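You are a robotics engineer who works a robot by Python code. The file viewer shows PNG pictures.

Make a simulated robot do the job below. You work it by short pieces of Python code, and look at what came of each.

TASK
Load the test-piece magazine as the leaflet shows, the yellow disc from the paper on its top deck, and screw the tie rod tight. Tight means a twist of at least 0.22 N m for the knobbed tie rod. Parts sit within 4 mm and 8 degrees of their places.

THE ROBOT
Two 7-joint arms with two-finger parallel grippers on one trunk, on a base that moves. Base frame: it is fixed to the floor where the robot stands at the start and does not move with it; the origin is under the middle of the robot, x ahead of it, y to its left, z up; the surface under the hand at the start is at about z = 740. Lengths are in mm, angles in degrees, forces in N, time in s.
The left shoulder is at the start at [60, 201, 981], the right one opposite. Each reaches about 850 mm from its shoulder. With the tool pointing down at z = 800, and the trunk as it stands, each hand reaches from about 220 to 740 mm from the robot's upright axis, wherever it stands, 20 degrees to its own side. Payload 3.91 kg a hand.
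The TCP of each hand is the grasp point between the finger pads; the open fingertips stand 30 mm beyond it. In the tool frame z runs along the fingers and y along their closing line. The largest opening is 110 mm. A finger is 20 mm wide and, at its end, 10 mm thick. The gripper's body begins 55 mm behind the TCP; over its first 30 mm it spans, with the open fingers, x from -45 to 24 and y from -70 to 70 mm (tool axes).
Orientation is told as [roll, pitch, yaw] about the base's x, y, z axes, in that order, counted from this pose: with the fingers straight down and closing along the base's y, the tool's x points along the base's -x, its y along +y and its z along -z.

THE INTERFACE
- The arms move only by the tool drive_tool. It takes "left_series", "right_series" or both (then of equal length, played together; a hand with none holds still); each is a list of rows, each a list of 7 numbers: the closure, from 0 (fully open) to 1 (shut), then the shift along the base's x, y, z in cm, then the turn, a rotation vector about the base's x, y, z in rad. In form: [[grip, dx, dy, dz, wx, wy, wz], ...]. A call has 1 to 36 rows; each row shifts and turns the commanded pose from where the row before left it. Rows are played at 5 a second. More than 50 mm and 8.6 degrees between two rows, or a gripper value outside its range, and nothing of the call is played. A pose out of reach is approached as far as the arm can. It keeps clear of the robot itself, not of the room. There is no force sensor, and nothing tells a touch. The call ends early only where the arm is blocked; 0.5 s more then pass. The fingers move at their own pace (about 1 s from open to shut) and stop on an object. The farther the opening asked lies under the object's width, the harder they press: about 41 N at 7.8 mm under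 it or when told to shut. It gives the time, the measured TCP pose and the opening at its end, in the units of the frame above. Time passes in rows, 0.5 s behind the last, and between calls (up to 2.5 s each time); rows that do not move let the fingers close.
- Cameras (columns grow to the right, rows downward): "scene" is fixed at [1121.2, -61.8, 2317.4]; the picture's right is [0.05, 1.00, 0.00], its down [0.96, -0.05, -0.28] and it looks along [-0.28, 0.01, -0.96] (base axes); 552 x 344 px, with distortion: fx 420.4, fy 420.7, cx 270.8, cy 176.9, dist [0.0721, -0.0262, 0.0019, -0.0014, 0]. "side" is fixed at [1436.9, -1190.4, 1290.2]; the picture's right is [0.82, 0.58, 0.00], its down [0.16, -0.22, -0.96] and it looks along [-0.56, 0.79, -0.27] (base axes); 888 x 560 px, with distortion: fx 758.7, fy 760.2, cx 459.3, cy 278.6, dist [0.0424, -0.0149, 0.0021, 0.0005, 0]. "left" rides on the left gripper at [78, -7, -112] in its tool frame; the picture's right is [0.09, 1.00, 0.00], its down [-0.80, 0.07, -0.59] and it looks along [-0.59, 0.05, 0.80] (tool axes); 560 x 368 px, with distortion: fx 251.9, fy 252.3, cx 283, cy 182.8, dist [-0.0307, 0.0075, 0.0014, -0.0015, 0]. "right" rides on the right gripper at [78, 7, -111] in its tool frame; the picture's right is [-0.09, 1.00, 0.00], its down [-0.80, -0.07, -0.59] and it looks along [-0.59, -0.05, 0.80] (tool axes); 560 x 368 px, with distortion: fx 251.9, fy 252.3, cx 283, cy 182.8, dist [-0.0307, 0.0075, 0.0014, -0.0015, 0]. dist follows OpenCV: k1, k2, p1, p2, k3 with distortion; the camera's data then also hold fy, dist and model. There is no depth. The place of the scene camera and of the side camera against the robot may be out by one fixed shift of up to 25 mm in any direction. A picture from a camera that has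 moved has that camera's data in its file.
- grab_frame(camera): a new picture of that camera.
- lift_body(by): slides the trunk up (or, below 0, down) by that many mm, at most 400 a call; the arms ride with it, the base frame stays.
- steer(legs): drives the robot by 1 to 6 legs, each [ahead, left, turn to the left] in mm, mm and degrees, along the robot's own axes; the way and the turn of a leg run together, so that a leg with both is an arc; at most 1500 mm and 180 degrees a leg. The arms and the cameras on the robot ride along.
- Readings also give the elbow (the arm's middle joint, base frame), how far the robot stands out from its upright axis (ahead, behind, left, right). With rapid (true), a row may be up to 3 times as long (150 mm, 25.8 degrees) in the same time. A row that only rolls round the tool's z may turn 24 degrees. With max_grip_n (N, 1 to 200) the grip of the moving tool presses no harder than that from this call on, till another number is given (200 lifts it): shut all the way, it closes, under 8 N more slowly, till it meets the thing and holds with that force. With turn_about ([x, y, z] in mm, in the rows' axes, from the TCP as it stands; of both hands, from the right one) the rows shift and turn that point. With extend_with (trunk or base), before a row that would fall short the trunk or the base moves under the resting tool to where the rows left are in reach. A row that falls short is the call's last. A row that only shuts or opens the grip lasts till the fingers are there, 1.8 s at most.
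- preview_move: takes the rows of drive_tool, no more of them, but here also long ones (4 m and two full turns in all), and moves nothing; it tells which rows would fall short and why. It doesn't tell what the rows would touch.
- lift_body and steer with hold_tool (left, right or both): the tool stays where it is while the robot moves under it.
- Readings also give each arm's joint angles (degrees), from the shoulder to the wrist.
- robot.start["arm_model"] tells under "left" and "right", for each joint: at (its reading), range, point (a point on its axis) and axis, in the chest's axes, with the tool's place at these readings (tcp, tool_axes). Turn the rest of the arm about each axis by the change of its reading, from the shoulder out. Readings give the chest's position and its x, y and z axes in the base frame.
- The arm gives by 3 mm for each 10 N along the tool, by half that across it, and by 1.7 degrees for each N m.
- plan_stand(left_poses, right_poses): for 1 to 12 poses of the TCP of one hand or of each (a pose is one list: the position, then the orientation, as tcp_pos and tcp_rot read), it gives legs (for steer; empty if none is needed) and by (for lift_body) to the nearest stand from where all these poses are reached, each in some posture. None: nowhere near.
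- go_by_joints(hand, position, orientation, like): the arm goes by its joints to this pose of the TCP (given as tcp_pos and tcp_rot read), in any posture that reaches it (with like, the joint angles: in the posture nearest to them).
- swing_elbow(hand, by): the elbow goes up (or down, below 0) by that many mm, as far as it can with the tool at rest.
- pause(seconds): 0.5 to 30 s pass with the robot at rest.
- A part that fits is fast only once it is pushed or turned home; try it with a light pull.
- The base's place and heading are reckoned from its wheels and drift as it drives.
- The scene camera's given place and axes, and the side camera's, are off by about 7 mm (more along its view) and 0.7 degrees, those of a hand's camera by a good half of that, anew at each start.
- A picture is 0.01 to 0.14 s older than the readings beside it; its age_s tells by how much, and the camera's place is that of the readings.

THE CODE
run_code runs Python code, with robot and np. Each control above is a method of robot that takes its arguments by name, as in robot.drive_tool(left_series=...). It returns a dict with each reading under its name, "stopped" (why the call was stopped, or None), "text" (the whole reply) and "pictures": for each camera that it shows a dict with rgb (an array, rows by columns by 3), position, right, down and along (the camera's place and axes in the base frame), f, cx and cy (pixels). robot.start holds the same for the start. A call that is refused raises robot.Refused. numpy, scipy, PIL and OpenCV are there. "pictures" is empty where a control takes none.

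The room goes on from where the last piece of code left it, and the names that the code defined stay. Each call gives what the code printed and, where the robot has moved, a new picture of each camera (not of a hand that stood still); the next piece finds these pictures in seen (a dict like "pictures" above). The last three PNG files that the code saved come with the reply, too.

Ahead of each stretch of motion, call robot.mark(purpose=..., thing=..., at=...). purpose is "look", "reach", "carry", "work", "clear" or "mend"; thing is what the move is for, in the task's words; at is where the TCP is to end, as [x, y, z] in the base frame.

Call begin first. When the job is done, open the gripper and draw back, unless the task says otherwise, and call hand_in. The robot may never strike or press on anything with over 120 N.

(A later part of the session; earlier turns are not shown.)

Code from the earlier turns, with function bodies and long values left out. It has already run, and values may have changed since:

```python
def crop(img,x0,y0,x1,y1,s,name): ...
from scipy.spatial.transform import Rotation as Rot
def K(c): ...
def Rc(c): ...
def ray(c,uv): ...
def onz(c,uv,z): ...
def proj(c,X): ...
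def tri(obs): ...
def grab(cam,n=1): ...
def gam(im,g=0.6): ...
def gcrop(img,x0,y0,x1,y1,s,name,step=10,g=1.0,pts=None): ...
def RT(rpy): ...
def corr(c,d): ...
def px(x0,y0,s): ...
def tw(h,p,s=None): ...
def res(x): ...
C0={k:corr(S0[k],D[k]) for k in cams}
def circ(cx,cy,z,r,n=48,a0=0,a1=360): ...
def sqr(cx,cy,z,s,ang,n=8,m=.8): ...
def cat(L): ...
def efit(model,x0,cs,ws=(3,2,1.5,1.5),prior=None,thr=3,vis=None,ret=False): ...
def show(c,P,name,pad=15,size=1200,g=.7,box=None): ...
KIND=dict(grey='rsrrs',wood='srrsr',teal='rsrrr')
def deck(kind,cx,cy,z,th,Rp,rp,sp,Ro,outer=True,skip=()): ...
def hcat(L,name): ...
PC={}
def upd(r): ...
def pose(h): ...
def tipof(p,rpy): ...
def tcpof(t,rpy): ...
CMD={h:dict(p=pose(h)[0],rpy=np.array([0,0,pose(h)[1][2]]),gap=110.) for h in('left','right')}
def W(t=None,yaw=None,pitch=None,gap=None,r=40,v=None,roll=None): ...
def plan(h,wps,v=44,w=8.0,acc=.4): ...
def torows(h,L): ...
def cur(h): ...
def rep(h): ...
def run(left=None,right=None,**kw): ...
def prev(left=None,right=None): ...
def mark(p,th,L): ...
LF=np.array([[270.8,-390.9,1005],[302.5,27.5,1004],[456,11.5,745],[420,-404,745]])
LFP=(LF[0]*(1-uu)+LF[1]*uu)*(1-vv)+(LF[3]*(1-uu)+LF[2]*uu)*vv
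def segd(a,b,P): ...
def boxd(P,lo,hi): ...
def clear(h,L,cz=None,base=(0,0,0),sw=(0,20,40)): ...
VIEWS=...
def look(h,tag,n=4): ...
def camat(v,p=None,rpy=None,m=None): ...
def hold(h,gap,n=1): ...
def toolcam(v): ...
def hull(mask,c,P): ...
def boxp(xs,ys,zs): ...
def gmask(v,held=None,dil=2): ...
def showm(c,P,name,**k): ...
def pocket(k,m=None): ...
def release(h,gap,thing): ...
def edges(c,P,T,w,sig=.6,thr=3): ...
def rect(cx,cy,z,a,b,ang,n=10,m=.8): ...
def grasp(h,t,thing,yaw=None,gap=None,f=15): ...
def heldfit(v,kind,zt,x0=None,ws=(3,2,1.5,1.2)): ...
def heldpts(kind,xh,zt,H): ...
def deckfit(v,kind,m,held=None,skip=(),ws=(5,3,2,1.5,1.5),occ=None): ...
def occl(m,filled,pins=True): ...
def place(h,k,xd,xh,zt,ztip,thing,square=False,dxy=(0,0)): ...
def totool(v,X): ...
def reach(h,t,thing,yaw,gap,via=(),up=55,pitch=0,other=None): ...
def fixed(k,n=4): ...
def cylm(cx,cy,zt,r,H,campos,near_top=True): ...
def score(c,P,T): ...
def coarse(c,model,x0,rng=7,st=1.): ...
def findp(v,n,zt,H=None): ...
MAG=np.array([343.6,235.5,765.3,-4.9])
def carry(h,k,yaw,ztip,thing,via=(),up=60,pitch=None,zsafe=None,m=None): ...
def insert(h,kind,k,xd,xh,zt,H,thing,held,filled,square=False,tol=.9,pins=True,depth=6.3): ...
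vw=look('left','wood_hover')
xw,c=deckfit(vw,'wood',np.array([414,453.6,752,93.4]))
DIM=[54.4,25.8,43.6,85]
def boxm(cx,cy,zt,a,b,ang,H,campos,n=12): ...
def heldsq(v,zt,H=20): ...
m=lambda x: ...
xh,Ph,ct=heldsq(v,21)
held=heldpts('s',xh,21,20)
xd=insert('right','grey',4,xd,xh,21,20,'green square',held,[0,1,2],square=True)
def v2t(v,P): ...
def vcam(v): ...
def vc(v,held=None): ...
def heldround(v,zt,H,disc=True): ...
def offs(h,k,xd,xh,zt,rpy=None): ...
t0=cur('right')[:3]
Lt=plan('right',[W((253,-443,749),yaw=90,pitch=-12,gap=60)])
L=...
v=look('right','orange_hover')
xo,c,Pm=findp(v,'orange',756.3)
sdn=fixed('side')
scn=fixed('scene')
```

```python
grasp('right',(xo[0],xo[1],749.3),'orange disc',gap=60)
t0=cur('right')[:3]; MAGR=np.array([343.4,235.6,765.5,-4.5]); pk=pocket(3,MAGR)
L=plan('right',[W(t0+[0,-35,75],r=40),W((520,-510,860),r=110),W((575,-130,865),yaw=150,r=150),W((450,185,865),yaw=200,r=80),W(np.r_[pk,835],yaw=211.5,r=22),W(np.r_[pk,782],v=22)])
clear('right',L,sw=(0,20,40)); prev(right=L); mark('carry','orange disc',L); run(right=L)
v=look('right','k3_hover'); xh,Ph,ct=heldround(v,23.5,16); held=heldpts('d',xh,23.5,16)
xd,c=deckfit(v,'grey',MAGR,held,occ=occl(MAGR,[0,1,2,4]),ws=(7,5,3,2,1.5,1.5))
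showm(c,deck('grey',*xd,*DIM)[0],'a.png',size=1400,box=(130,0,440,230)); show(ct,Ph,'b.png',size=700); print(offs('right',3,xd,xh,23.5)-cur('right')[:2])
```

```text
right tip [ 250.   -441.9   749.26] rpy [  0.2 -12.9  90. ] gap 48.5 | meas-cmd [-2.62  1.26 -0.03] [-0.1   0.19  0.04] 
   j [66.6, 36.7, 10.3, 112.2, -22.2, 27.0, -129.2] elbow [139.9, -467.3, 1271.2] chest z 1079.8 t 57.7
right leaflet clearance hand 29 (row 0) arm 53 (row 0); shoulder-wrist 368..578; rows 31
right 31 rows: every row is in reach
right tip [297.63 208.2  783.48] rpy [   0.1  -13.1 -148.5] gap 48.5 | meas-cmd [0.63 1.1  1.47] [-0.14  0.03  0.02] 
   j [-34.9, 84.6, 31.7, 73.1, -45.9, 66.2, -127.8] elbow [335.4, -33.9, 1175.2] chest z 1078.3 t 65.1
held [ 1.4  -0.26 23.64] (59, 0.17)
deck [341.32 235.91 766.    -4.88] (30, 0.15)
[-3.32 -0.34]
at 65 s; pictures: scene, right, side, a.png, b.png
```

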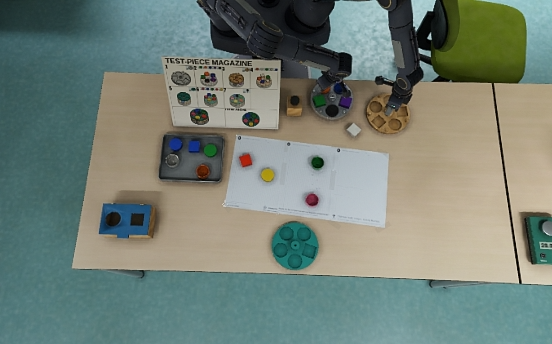

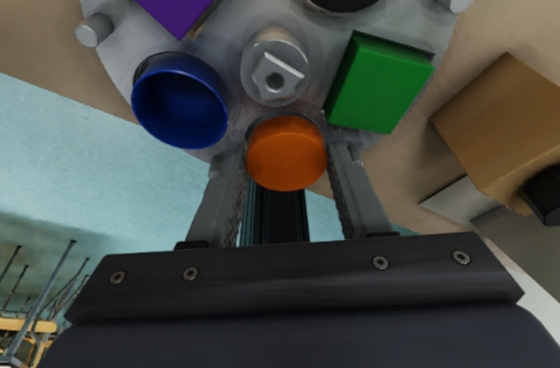

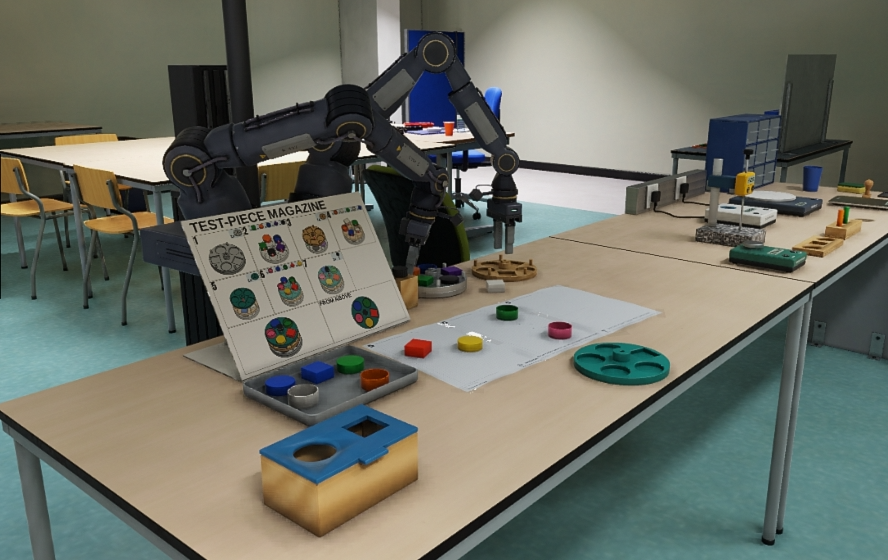

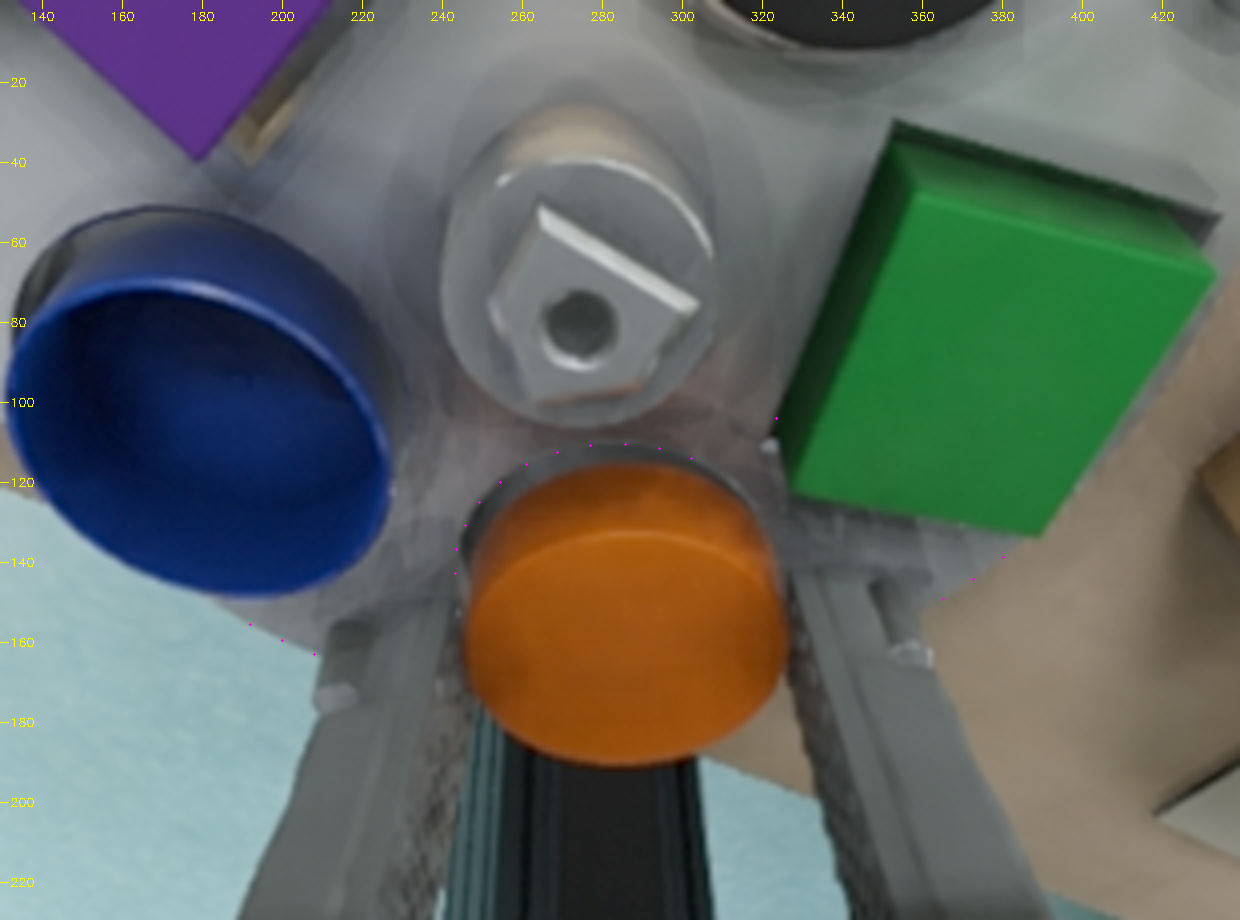

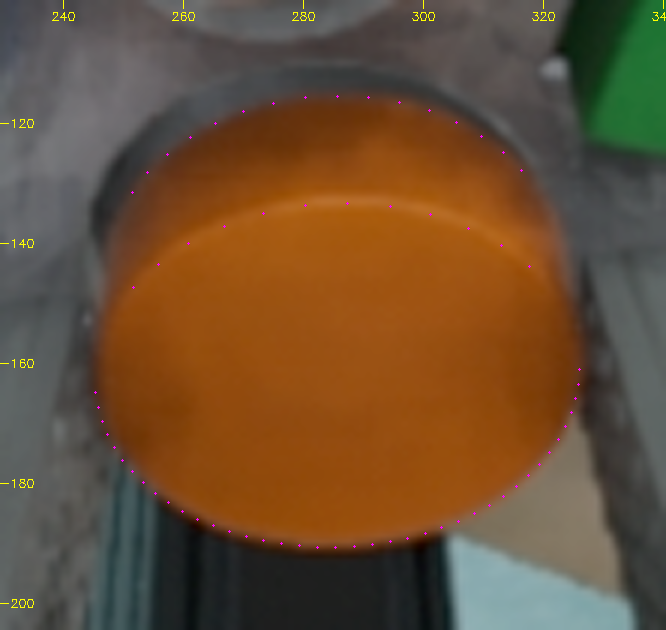

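```python
HUB={}
for vv_ in VIEWS:
    if vv_['tag'] in('k1_hover','k1_in','k0_hover','wood_hover'):
        kind='wood' if vv_['tag']=='wood_hover' else 'grey'; m0=xw if kind=='wood' else MAG
        xq,_=deckfit(vv_,kind,m0,None if kind=='wood' else heldpts('d',[0,0,27],20,22),occ=occl(m0,[] if kind=='wood' else [2] if vv_['tag'][:2]=='k1' else [1,2]))
        c=vc(vv_)
        a,q=efit(lambda x:circ(xq[0]+x[2],xq[1]+x[3],xq[2]+x[0],x[1],24),[20.5,4.3,0,0],[c],ws=(3,2,1.5),prior=[9,9,.3,.3])
        b,q2=efit(lambda x:circ(xq[0]+x[2],xq[1]+x[3],xq[2]+x[0],x[1],40),[16,16,0,0],[c],ws=(3,2,1.5),prior=[9,9,.3,.3]); print(vv_['tag'],'hole',a,q,'hub',b,q2)
c=vc(v); 
for z in(785,786,787): print(efit(lambda x:circ(x[0],x[1],z,x[2],24),[341.3,235.9,4.3],[c],ws=(4,2,1.5)), efit(lambda x:circ(x[0],x[1],z-4.7,x[2],40),[341.3,235.9,16],[c],ws=(4,2,1.5)))
```

```text
deck [343.87 235.67 765.62  -4.72] (76, 0.28)
k1_hover hole [21.75  3.85 -0.22  0.02] (28, 0.14) hub [19.74 15.5  -0.38  0.02] (39, 0.18)
deck [344.47 236.11 764.08  -4.58] (68, 0.37)
k1_in hole [22.    4.03 -0.53  0.01] (27, 0.23) hub [19.76 15.65 -0.21  0.02] (34, 0.35)
deck [343.06 235.89 765.87  -4.26] (44, 0.23)
k0_hover hole [19.17  3.5  -0.01  0.06] (17, 0.18) hub [14.57 16.02 -0.01  0.84] (31, 0.34)
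deck [415.18 459.84 751.46  93.17] (188, 0.3)
wood_hover hole [21.38  3.66 -0.04  0.02] (28, 0.11) hub [15.65 15.74 -0.04  0.02] (39, 0.17)
(array([341.01, 235.26,   3.96]), (23, 0.09)) (array([340.51, 235.53,  15.73]), (40, 0.17))
(array([341.47, 235.49,   3.92]), (23, 0.09)) (array([340.96, 235.74,  15.59]), (40, 0.17))
(array([341.94, 235.71,   3.89]), (23, 0.09)) (array([341.4 , 235.95,  15.45]), (40, 0.17))
at 65 s; pictures: none, as the robot has not moved
```

```python
ZT=dict(grey=766.3,wood=794.3,teal=822.3)
def dz(v): return .5*((v['p']-v['cmd']['p'])[2]+(v['c']['position']-RT(v['cmd']['rpy'])@np.array([78,0,-111.6])-v['cmd']['p'])[2])
def deck2(kind,x):
    a=deck(kind,*x,*DIM); kz=16 if kind=='teal' else 21.4
    return cat([a,circ(x[0],x[1],x[2]+16,15.8,24),circ(x[0],x[1],x[2]+kz,3.8,12)])
def deckfit(v,kind,m,held=None,skip=(),ws=(5,3,2,1.5,1.5),occ=None,zt=None):
    c=vc(v,held); c2=dict(c); c2['hub']=1; occ=occ or []
    mk=c['mask'].astype(np.uint8); mk2=mk.copy()
    for P_ in occ:
        hull(mk,c,P_)
        if np.linalg.norm(P_[:,:2].mean(0)-m[:2])>20: hull(mk2,c,P_[P_[:,2]>m[2]+5]*1.0)
    c['mask']=mk>0; c2['mask']=mk2>0
    m=np.array(m,float); m[2]=(zt or ZT[kind])-dz(v)
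    def vis(cc,P): o=np.arange(len(P))>=len(P)-36; return o if 'hub' in cc else ~o
    x,q=efit(lambda x:deck2(kind,x),m,[c,c2],ws=ws,prior=[20,20,.5,10],vis=vis); print('deck',x,q,'z expected %.1f'%m[2]); return x,c
xd,c=deckfit(v,'grey',xd,held,occ=occl(xd,[0,1,2,4]),ws=(3,2,1.5,1.5))
xd=insert('right','grey',3,xd,xh,23.5,16,'orange disc',held,[0,1,2,4],depth=5.8)
xh2,_,_=heldround(VIEWS[-1],23.5,16)
```

```text
deck [341.75 235.87 766.02  -5.07] (62, 0.32) z expected 765.3
error [-2.98 -0.22] yaw 0.0 gap below 6.4839314191993935
right tip [293.45 207.07 780.58] rpy [   0.2  -13.1 -148.6] gap 48.5 | meas-cmd [-0.59  0.22  2.05] [-0.22 -0.02 -0.05] 
   j [-35.1, 84.8, 31.6, 73.6, -46.1, 65.6, -127.3] elbow [337.0, -29.9, 1172.1] chest z 1078.3 t 65.8
deck [342.68 236.05 766.01  -5.31] (64, 0.34) z expected 765.3
error [0.81 0.37] yaw 0.0 gap below 3.00889215805023
right tip [293.87 208.58 771.36] rpy [   0.3  -12.9 -148.6] gap 48.5 | meas-cmd [-1.1   1.35  1.46] [-0.2  -0.24 -0.03] 
   j [-35.2, 85.8, 31.2, 72.9, -46.5, 65.0, -127.3] elbow [332.8, -27.3, 1167.7] chest z 1078.3 t 66.7
deck [342.67 235.11 765.24  -5.26] (50, 0.27) z expected 765.2
final error [ 0.02 -0.98] bottom below rim 4.829677481778276
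held [ 1.86 -0.3  24.29] (49, 0.25)
at 67 s; pictures: scene, right, side, a.png
```

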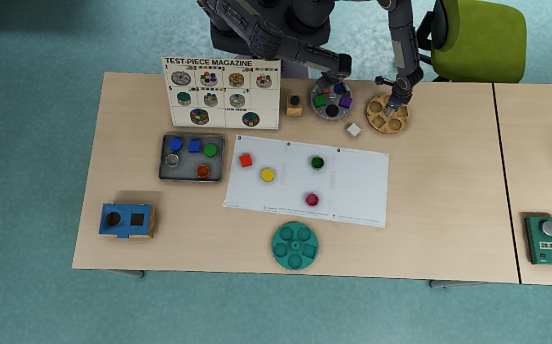

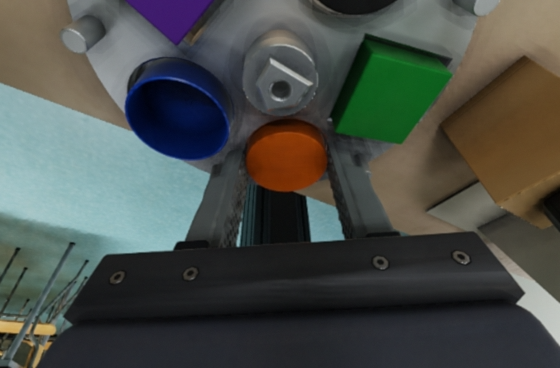

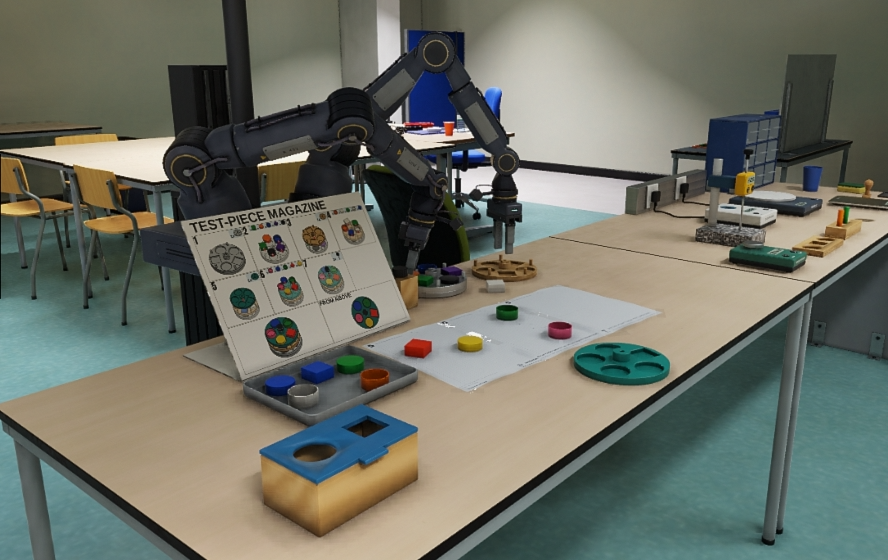

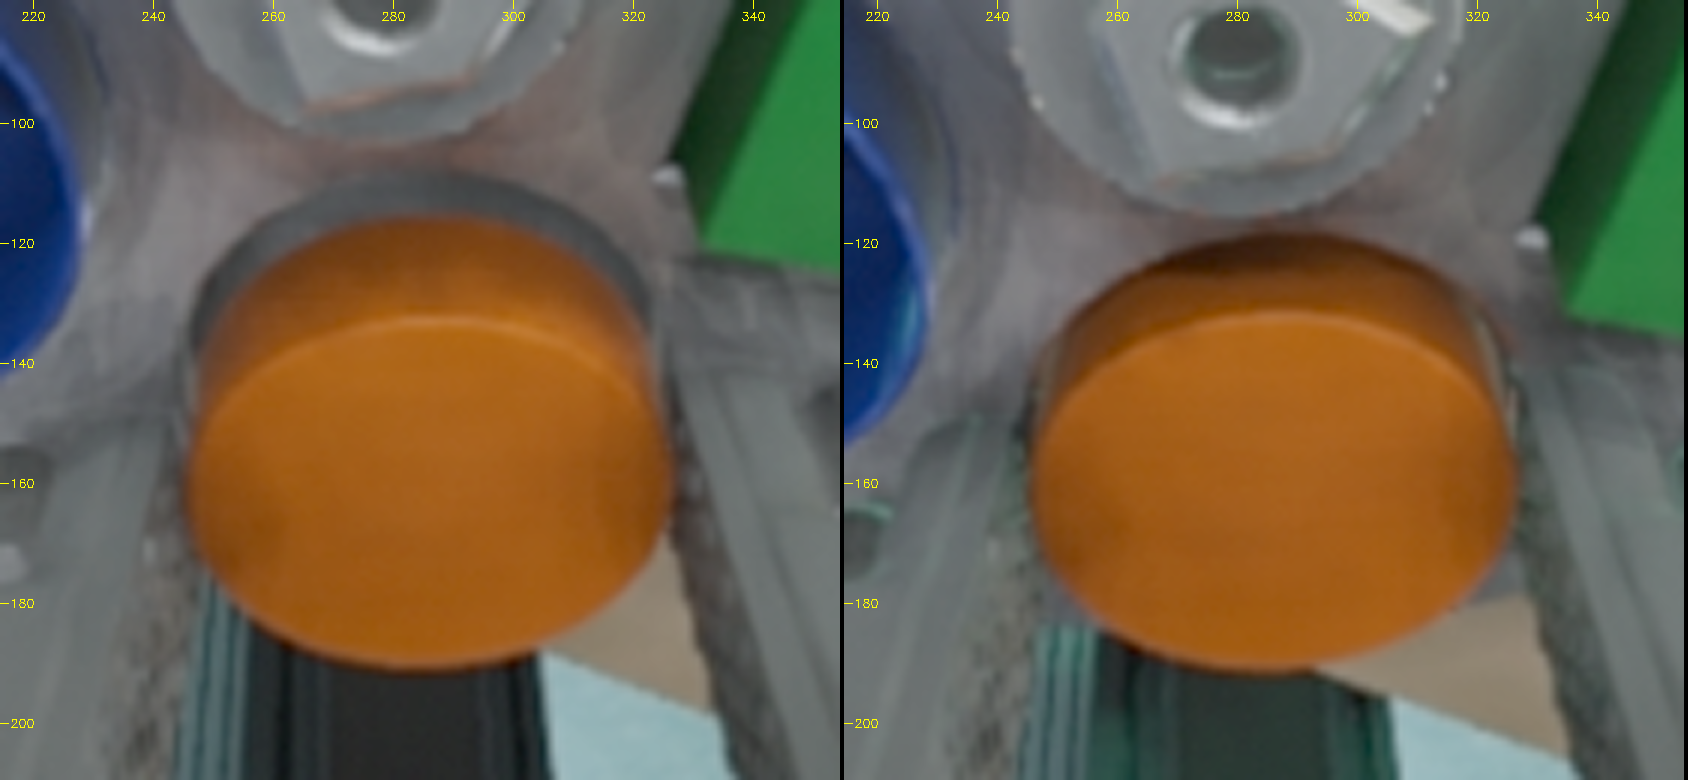

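```python
release('right',55,'orange disc')
t0=cur('right')[:3]; P=PC['orangecap']; P[1]=-291.5
L=plan('right',[W(t0+[10,6,75],r=35),W((450,185,865),pitch=0,r=80),W((585,-130,860),yaw=160,gap=60,r=120),W((P[0],P[1]+5,830),yaw=155,r=25),W((P[0],P[1],792),v=25)])
clear('right',L); prev(right=L); mark('reach','orange cap',L); run(right=L)
v=look('right','orangecap_hover'); xoc,c,Pm=findp(v,'orangecap',765.7); showm(c,Pm,'a.png',pad=70,size=900)
sdn=fixed('side'); scn=fixed('scene')
MS=np.array([344.3,233.3,767.3,-5])
def tops(m,hs,kind):
    L=[circ(m[0],m[1],m[2],85,90)]
    for k,hh in hs.items():
        p=pocket(k,m); L.append(rect(p[0],p[1],m[2]+hh-7,39,39,m[3]+72*k) if KIND[kind][k]=='s' else circ(p[0],p[1],m[2]+hh-7,23.7))
    return cat(L)[0]
Pt=tops(MS,{0:16,1:20,2:21,3:16,4:20},'grey')
show(sdn,Pt,'b.png',pad=8); show(scn,Pt,'c.png',pad=8,size=700)
```

```text
right tip [293.85 208.21 770.27] rpy [   0.4  -13.  -148.6] gap 55.4 | meas-cmd [-1.1   1.05  0.36] [-0.33 -0.2  -0.01] 
   j [-35.3, 85.9, 31.1, 73.0, -46.5, 64.9, -127.3] elbow [336.4, -27.2, 1167.3] chest z 1078.3 t 67.7
right leaflet clearance hand 96 (row 8) arm 77 (row 0); shoulder-wrist 511..570; rows 20
right 20 rows: every row is in reach
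right tip [ 618.08 -289.89  793.7 ] rpy [ -0.1  -0.3 155. ] gap 59.3 | meas-cmd [-2.25  1.5   1.7 ] [ 0.22  0.23 -0.  ] 
   j [19.3, 65.0, 19.3, 58.8, -43.2, 61.2, -143.7] elbow [349.0, -347.1, 1179.4] chest z 1081.9 t 72.5
orangecap [ 622.8  -291.57   23.1 ] (54, 0.22)
at 73 s; pictures: scene, right, side, a.png, b.png, c.png
```

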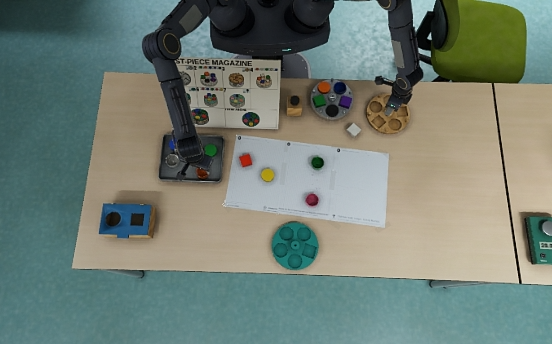

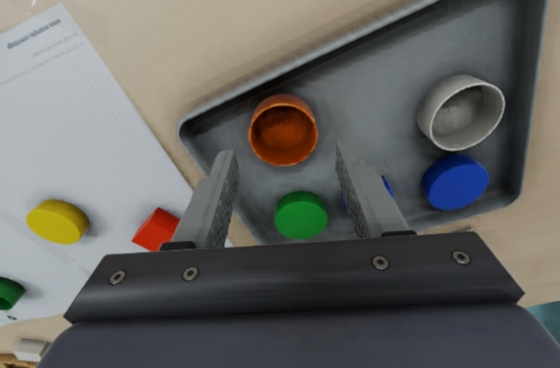

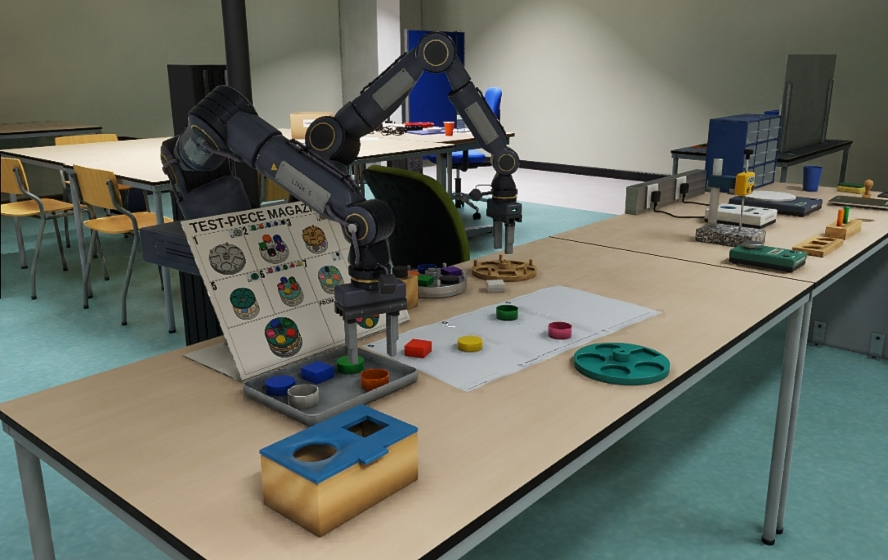

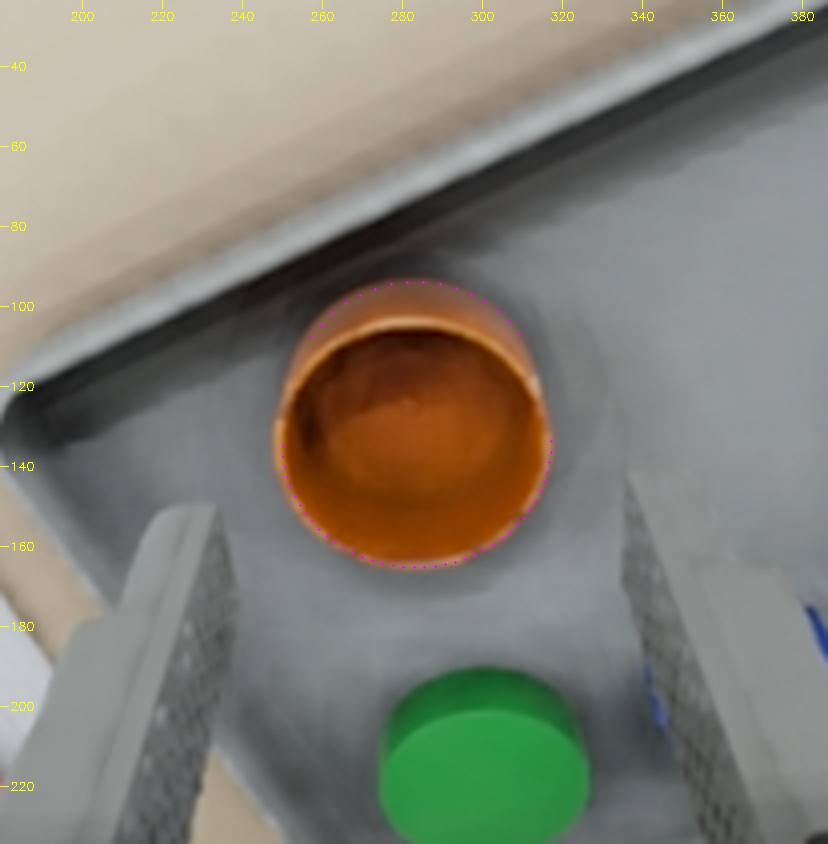

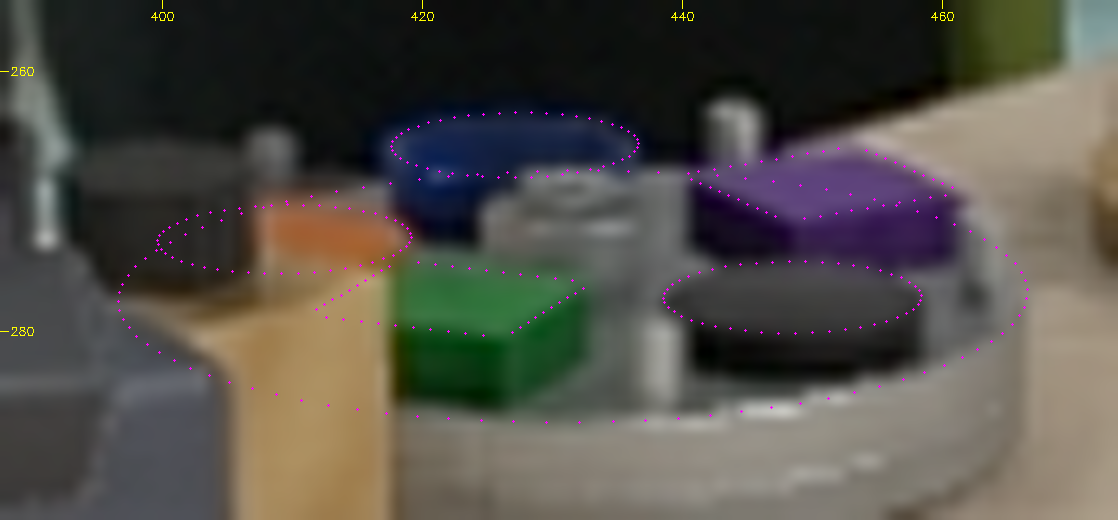

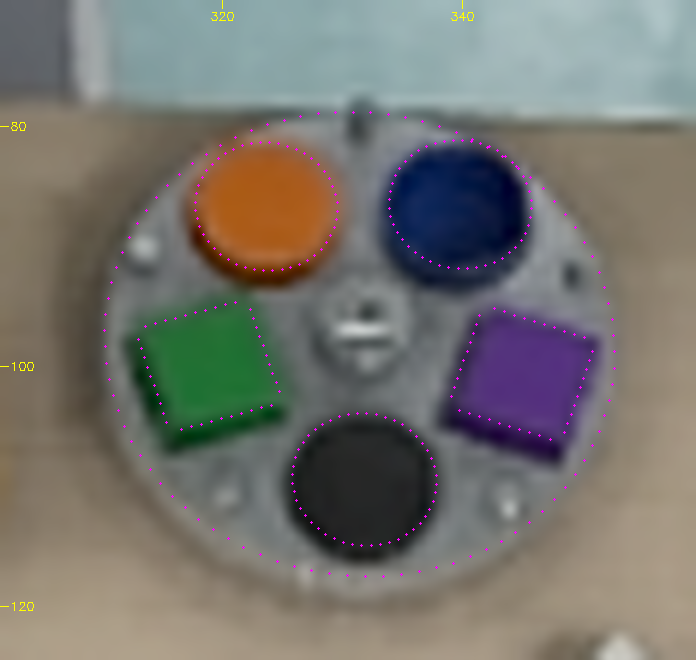

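```python
xw,_=deckfit(vw,'wood',xw,zt=752.5,occ=occl(xw,[]),ws=(2,1.5,1.5))
grasp('left',(xw[0],xw[1],753.5),'wood deck',gap=46,f=30)
v=look('left','wood_grip')
def helddeck(v,kind,x0,ws=(4,3,2,1.5,1.5)):
    """held deck in the upright frame at the tips: returns x,y,depth,angle in base-like axes (z up, yaw removed)"""
    vv=dict(v); rpy=v['cmd']['rpy'].copy(); rpy[2]=0; vv['cmd']=dict(p=tcpof((0,0,0),rpy),rpy=rpy)
    c=vc(vv); mk=c['mask'].astype(np.uint8); c2=dict(c); c2['hub']=1
    for P_ in occl(np.array(x0,float),[],pins=kind!='teal'): hull(mk,c,P_)
    c['mask']=mk>0
    def vis(cc,P): o=np.arange(len(P))>=len(P)-36; return o if 'hub' in cc else ~o
    x,q=efit(lambda x:deck2(kind,x),x0,[c,c2],ws=ws,prior=[9,2,3,9],vis=vis); print('held deck',x,q); return x,c2
hd,c=helddeck(v,'wood',[0,0,-2.5,xw[3]-60]); showm(c,deck2('wood',hd)[0],'a.png',size=1300)
```

```text
deck [415.15 459.86 751.39  93.18] (221, 0.3) z expected 750.6
left tip [415.62 460.96 754.6 ] rpy [ 0.   0.3 59.7] gap 31.0 | meas-cmd [0.55 1.24 1.1 ] [-0.26  0.15 -0.3 ] 
   j [20.7, 48.2, -25.2, 92.9, 5.3, 29.7, 19.4] elbow [295.8, 359.4, 1262.7] chest z 1081.9 t 75.6
held deck [-2.58 -0.18 -2.69 33.22] (177, 0.44)
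at 76 s; pictures: scene, left, side, a.png
```

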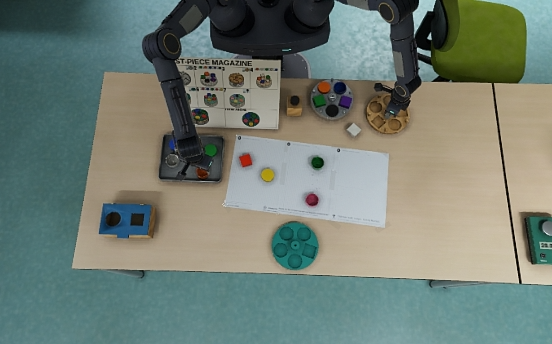

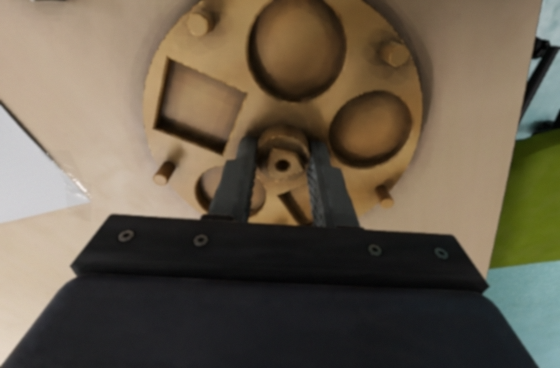

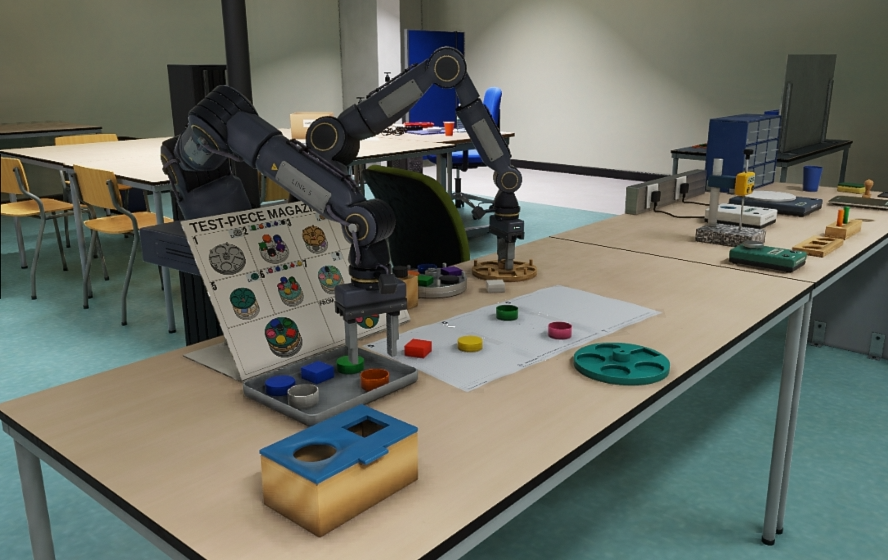

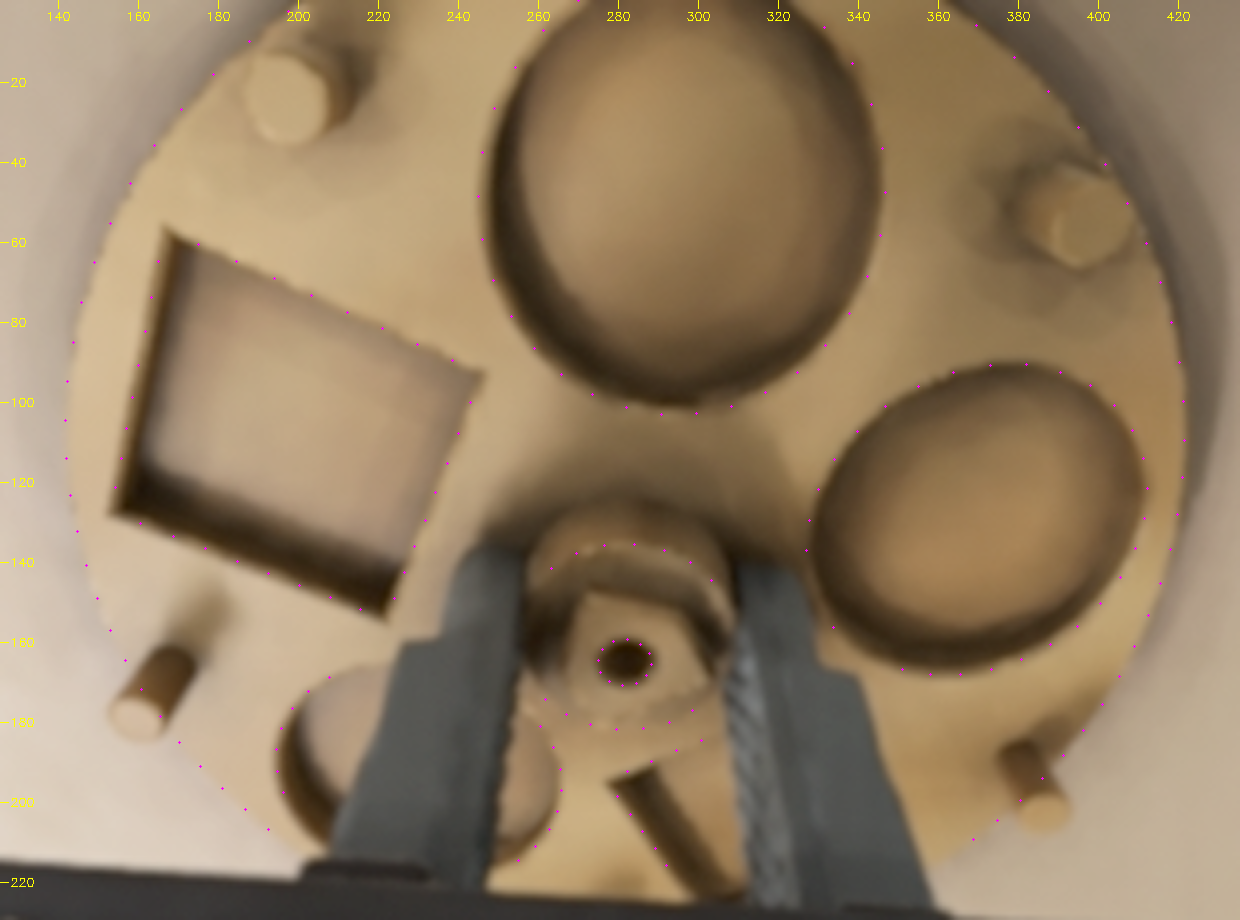

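```python
def rz(a): return Rot.from_euler('z',a,degrees=True).as_matrix()[:2,:2]
MT0=np.array([343.2,236.7]); yaw=-4.9-hd[3]; p=MT0-rz(yaw)@hd[:2]; t0=cur('left')[:3]; print(p,yaw)
L=plan('left',[W(t0+[0,0,78],yaw=52,r=35,v=30),W(np.r_[p,834],yaw=yaw,r=14,v=35),W(np.r_[p,807],v=12)]); clear('left',L); mark('carry','wood deck',L); run(left=L)
v=look('left','wood_over'); hd2,c=helddeck(v,'wood',hd)
def est(v):
    R=RT(v['cmd']['rpy']); a=v['p']-v['cmd']['p']; b=v['c']['position']-R@np.array([78.2,-7 if v['h']=='left' else 7,-111.8])-v['cmd']['p']; print('tcp-cmd',a,'cam-cmd',b); return .6*a+.4*b
e=est(v); print('deck centre by readings',cur('left')[:2]+e[:2]+rz(yaw)@hd2[:2])
sdn=fixed('side'); scn=fixed('scene'); show(sdn,circ(*MS[:3],85,90)[0],'b.png',pad=25); show(scn,circ(*MS[:3],85,90)[0],'c.png',pad=8,size=700)
gcrop(v['c']['rgb'],0,0,560,240,3,'a.png',step=20,g=.7)
```

```text
[345.34 235.25] -38.12448998342935
left leaflet clearance hand 121 (row 15) arm 167 (row 16); shoulder-wrist 289..448; rows 17
left tip [346.08 234.09 809.8 ] rpy [ -0.2  -0.1 -38.1] gap 31.1 | meas-cmd [ 0.76 -1.05  2.8 ] [-0.22  0.04  0.02] 
   j [-6.0, 36.7, -17.5, 127.4, -33.3, 17.1, -14.0] elbow [260.9, 272.3, 1341.4] chest z 1081.9 t 79.4
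held deck [-2.48  0.21 -2.76 33.25] (180, 0.42)
tcp-cmd [ 0.76 -1.05  2.8 ] cam-cmd [ 2.4  -0.73  4.  ]
deck centre by readings [344.94 236.03]
at 79 s; pictures: scene, left, side, b.png, c.png, a.png
```

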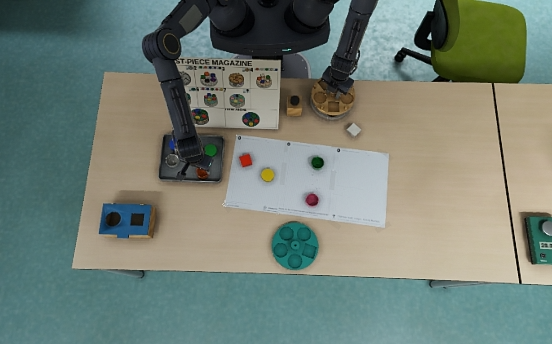

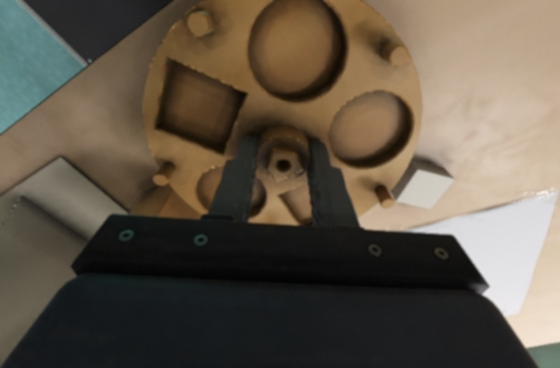

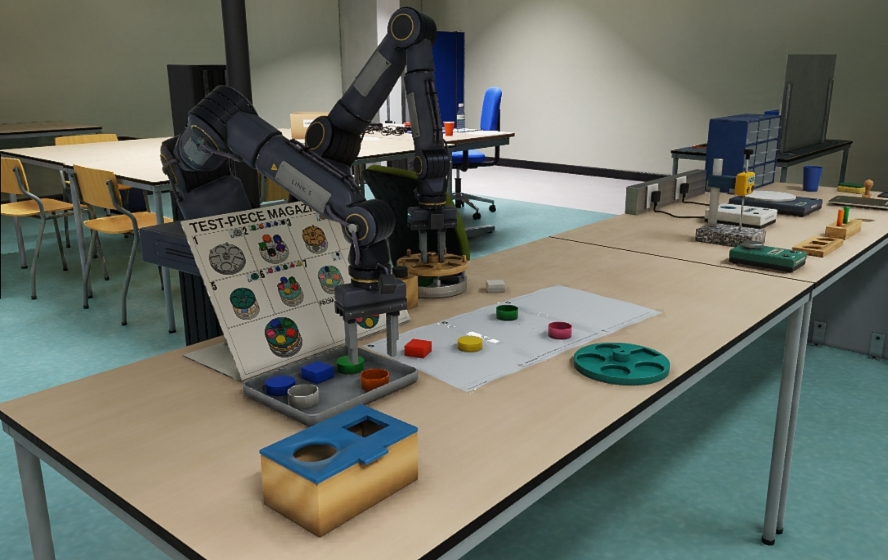

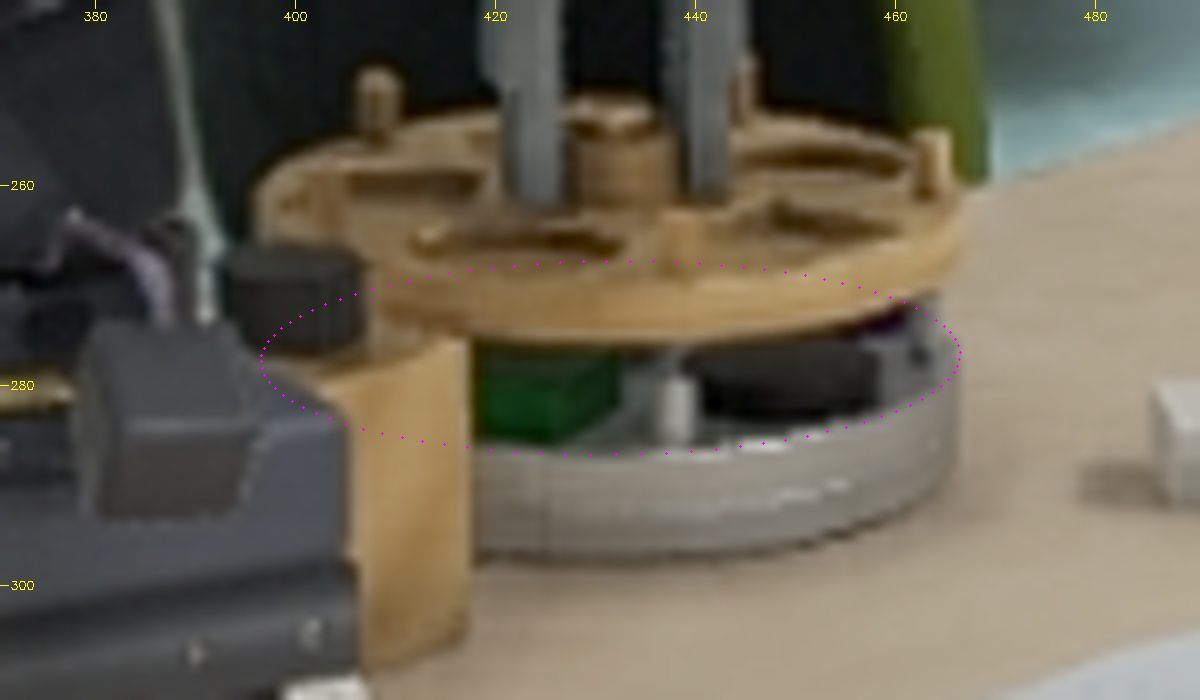

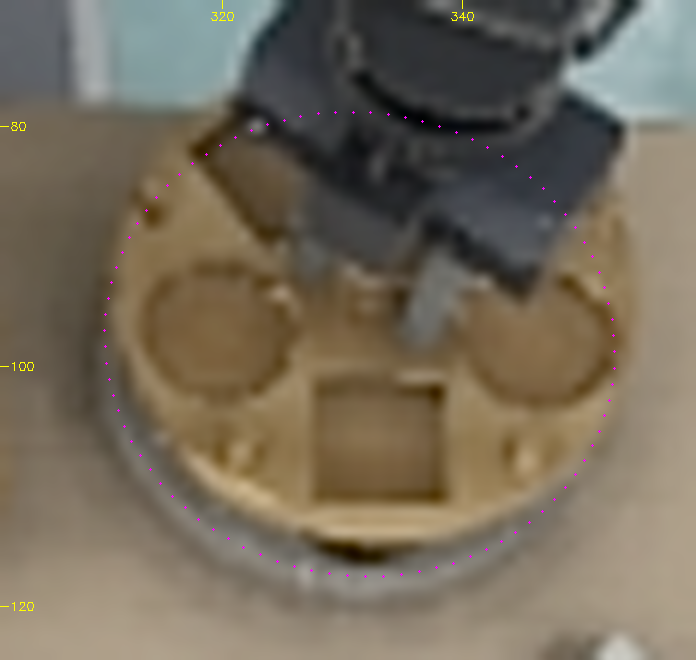

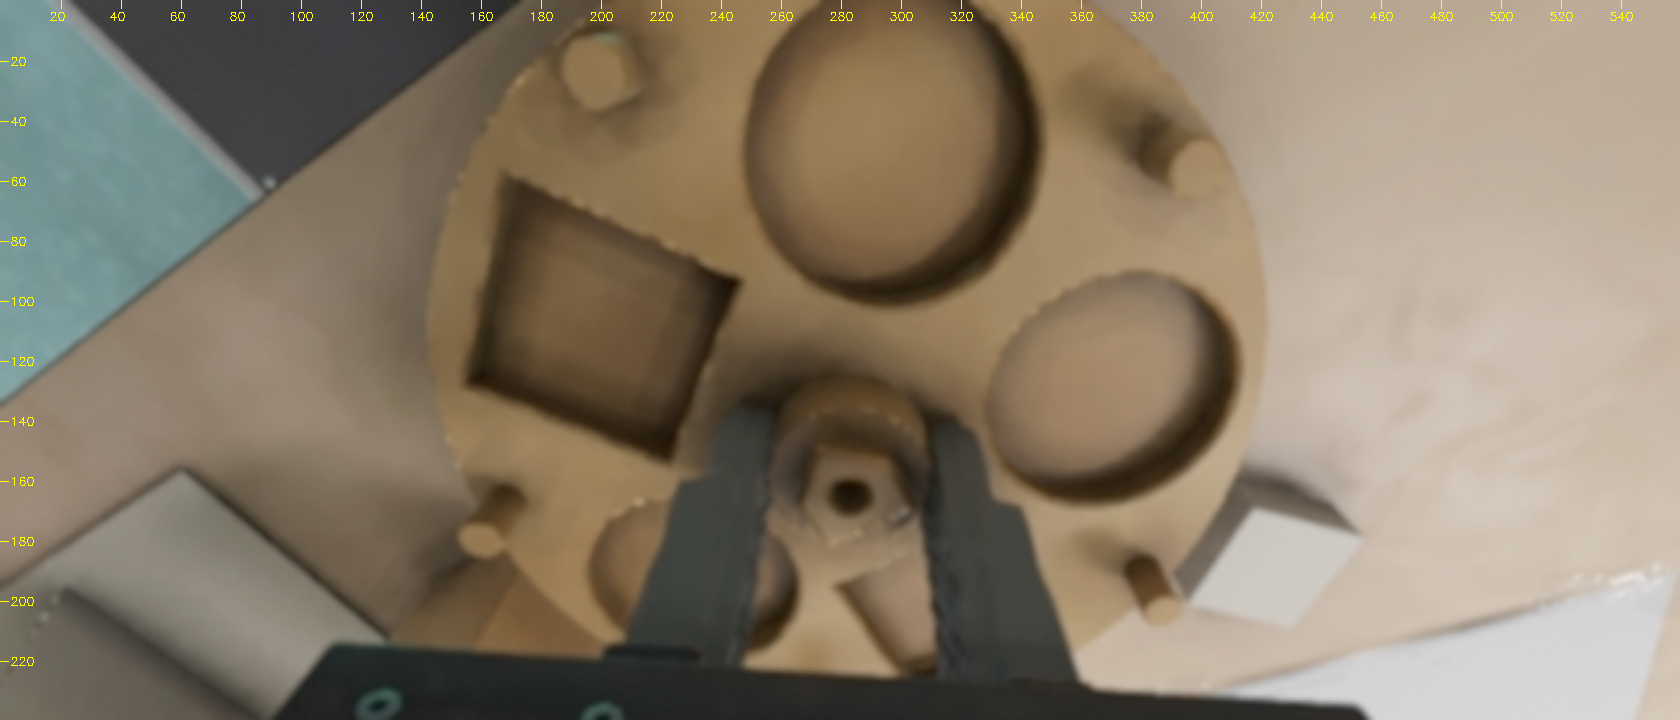

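```python
vk=[x for x in VIEWS if x['tag']=='k2_hover'][0]
hcat([gcrop(vk['c']['rgb'],370,185,450,240,9,None,g=.6),gcrop(v['c']['rgb'],385,150,465,215,9,None,g=.6)],'a.png')
hcat([gcrop(vk['c']['rgb'],40,130,140,235,8,None,g=.6),gcrop(v['c']['rgb'],10,80,110,185,8,None,g=.6)],'b.png')
for vv_ in VIEWS:
    if vv_['h']=='left' and vv_['tag'] in('purple_hover','k1_hover','k1_in','k1_rel','wood_over'):
        c=vc(vv_); zt=759.8-dz(vv_); m=lambda x:rect(x[0],x[1],zt,x[2],x[3],x[4]); x0=coarse(c,m,np.array([479,309,40,39.5,42.]),rng=5); x,q=efit(m,x0,[c],ws=(1.5,1.2,1),prior=[9,9,1,1,3])
        if vv_['tag']!='wood_over':
            xq,_=deckfit(vv_,'grey',MAG,heldpts('d',[0,0,27],20,22),occ=occl(MAG,[2])); print(vv_['tag'],x,q,'deck-white',xq[:2]-x[:2])
        else: print(vv_['tag'],x,q,'held deck-white',cur('left')[:2]+rz(yaw)@hd2[:2]-x[:2])
zz=806.8
for nm,cs in(('side',[sdn]),('scene',[scn]),('both',[sdn,scn])):
    print(nm,efit(lambda x:deck('wood',*x,*DIM),[344.5,233.3,zz,-5],cs,ws=(1.5,1,1),prior=[5,5,1,3]))
print('grey',efit(lambda x:deck('grey',*x,*DIM),[344.5,233.3,766.5,-5],[C0['scene'],C0['side']],ws=(1.5,1,1),prior=[5,5,1,3]))
print('grey scene',efit(lambda x:deck('grey',*x,*DIM),[344.5,233.3,766.3,-5],[C0['scene']],ws=(1.5,1,1),prior=[5,5,.1,3]))
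```

```text
deck [343.74 233.94 765.96  -5.12] (67, 0.28) z expected 766.1
purple_hover [479.37 308.68  40.28  39.5   41.69] (37, 0.06) deck-white [-135.63  -74.74]
deck [343.7  235.8  765.73  -4.85] (109, 0.42) z expected 764.0
k1_hover [481.09 312.99  41.31  39.5   42.1 ] (35, 0.07) deck-white [-137.4   -77.19]
deck [344.33 236.1  764.07  -4.62] (96, 0.4) z expected 764.0
k1_in [480.09 312.57  40.    39.5   42.26] (23, 0.06) deck-white [-135.76  -76.47]
deck [343.89 236.   764.66  -4.79] (97, 0.45) z expected 764.7
k1_rel [479.26 312.03  40.    39.5   42.22] (21, 0.06) deck-white [-135.37  -76.03]
wood_over [478.88 311.66  40.58  39.7   41.62] (45, 0.05) held deck-white [-135.36  -74.71]
side (array([343.25, 234.86, 807.01,  -5.51]), (212, 0.39))
scene (array([345.  , 233.61, 806.83,  -5.02]), (216, 0.23))
both (array([344.99, 233.26, 807.68,  -4.97]), (420, 0.33))
grey (array([344.88, 232.74, 767.38,  -5.3 ]), (432, 0.25))
grey scene (array([344.57, 233.01, 766.3 ,  -5.07]), (249, 0.19))
at 79 s; pictures: a.png, b.png
```

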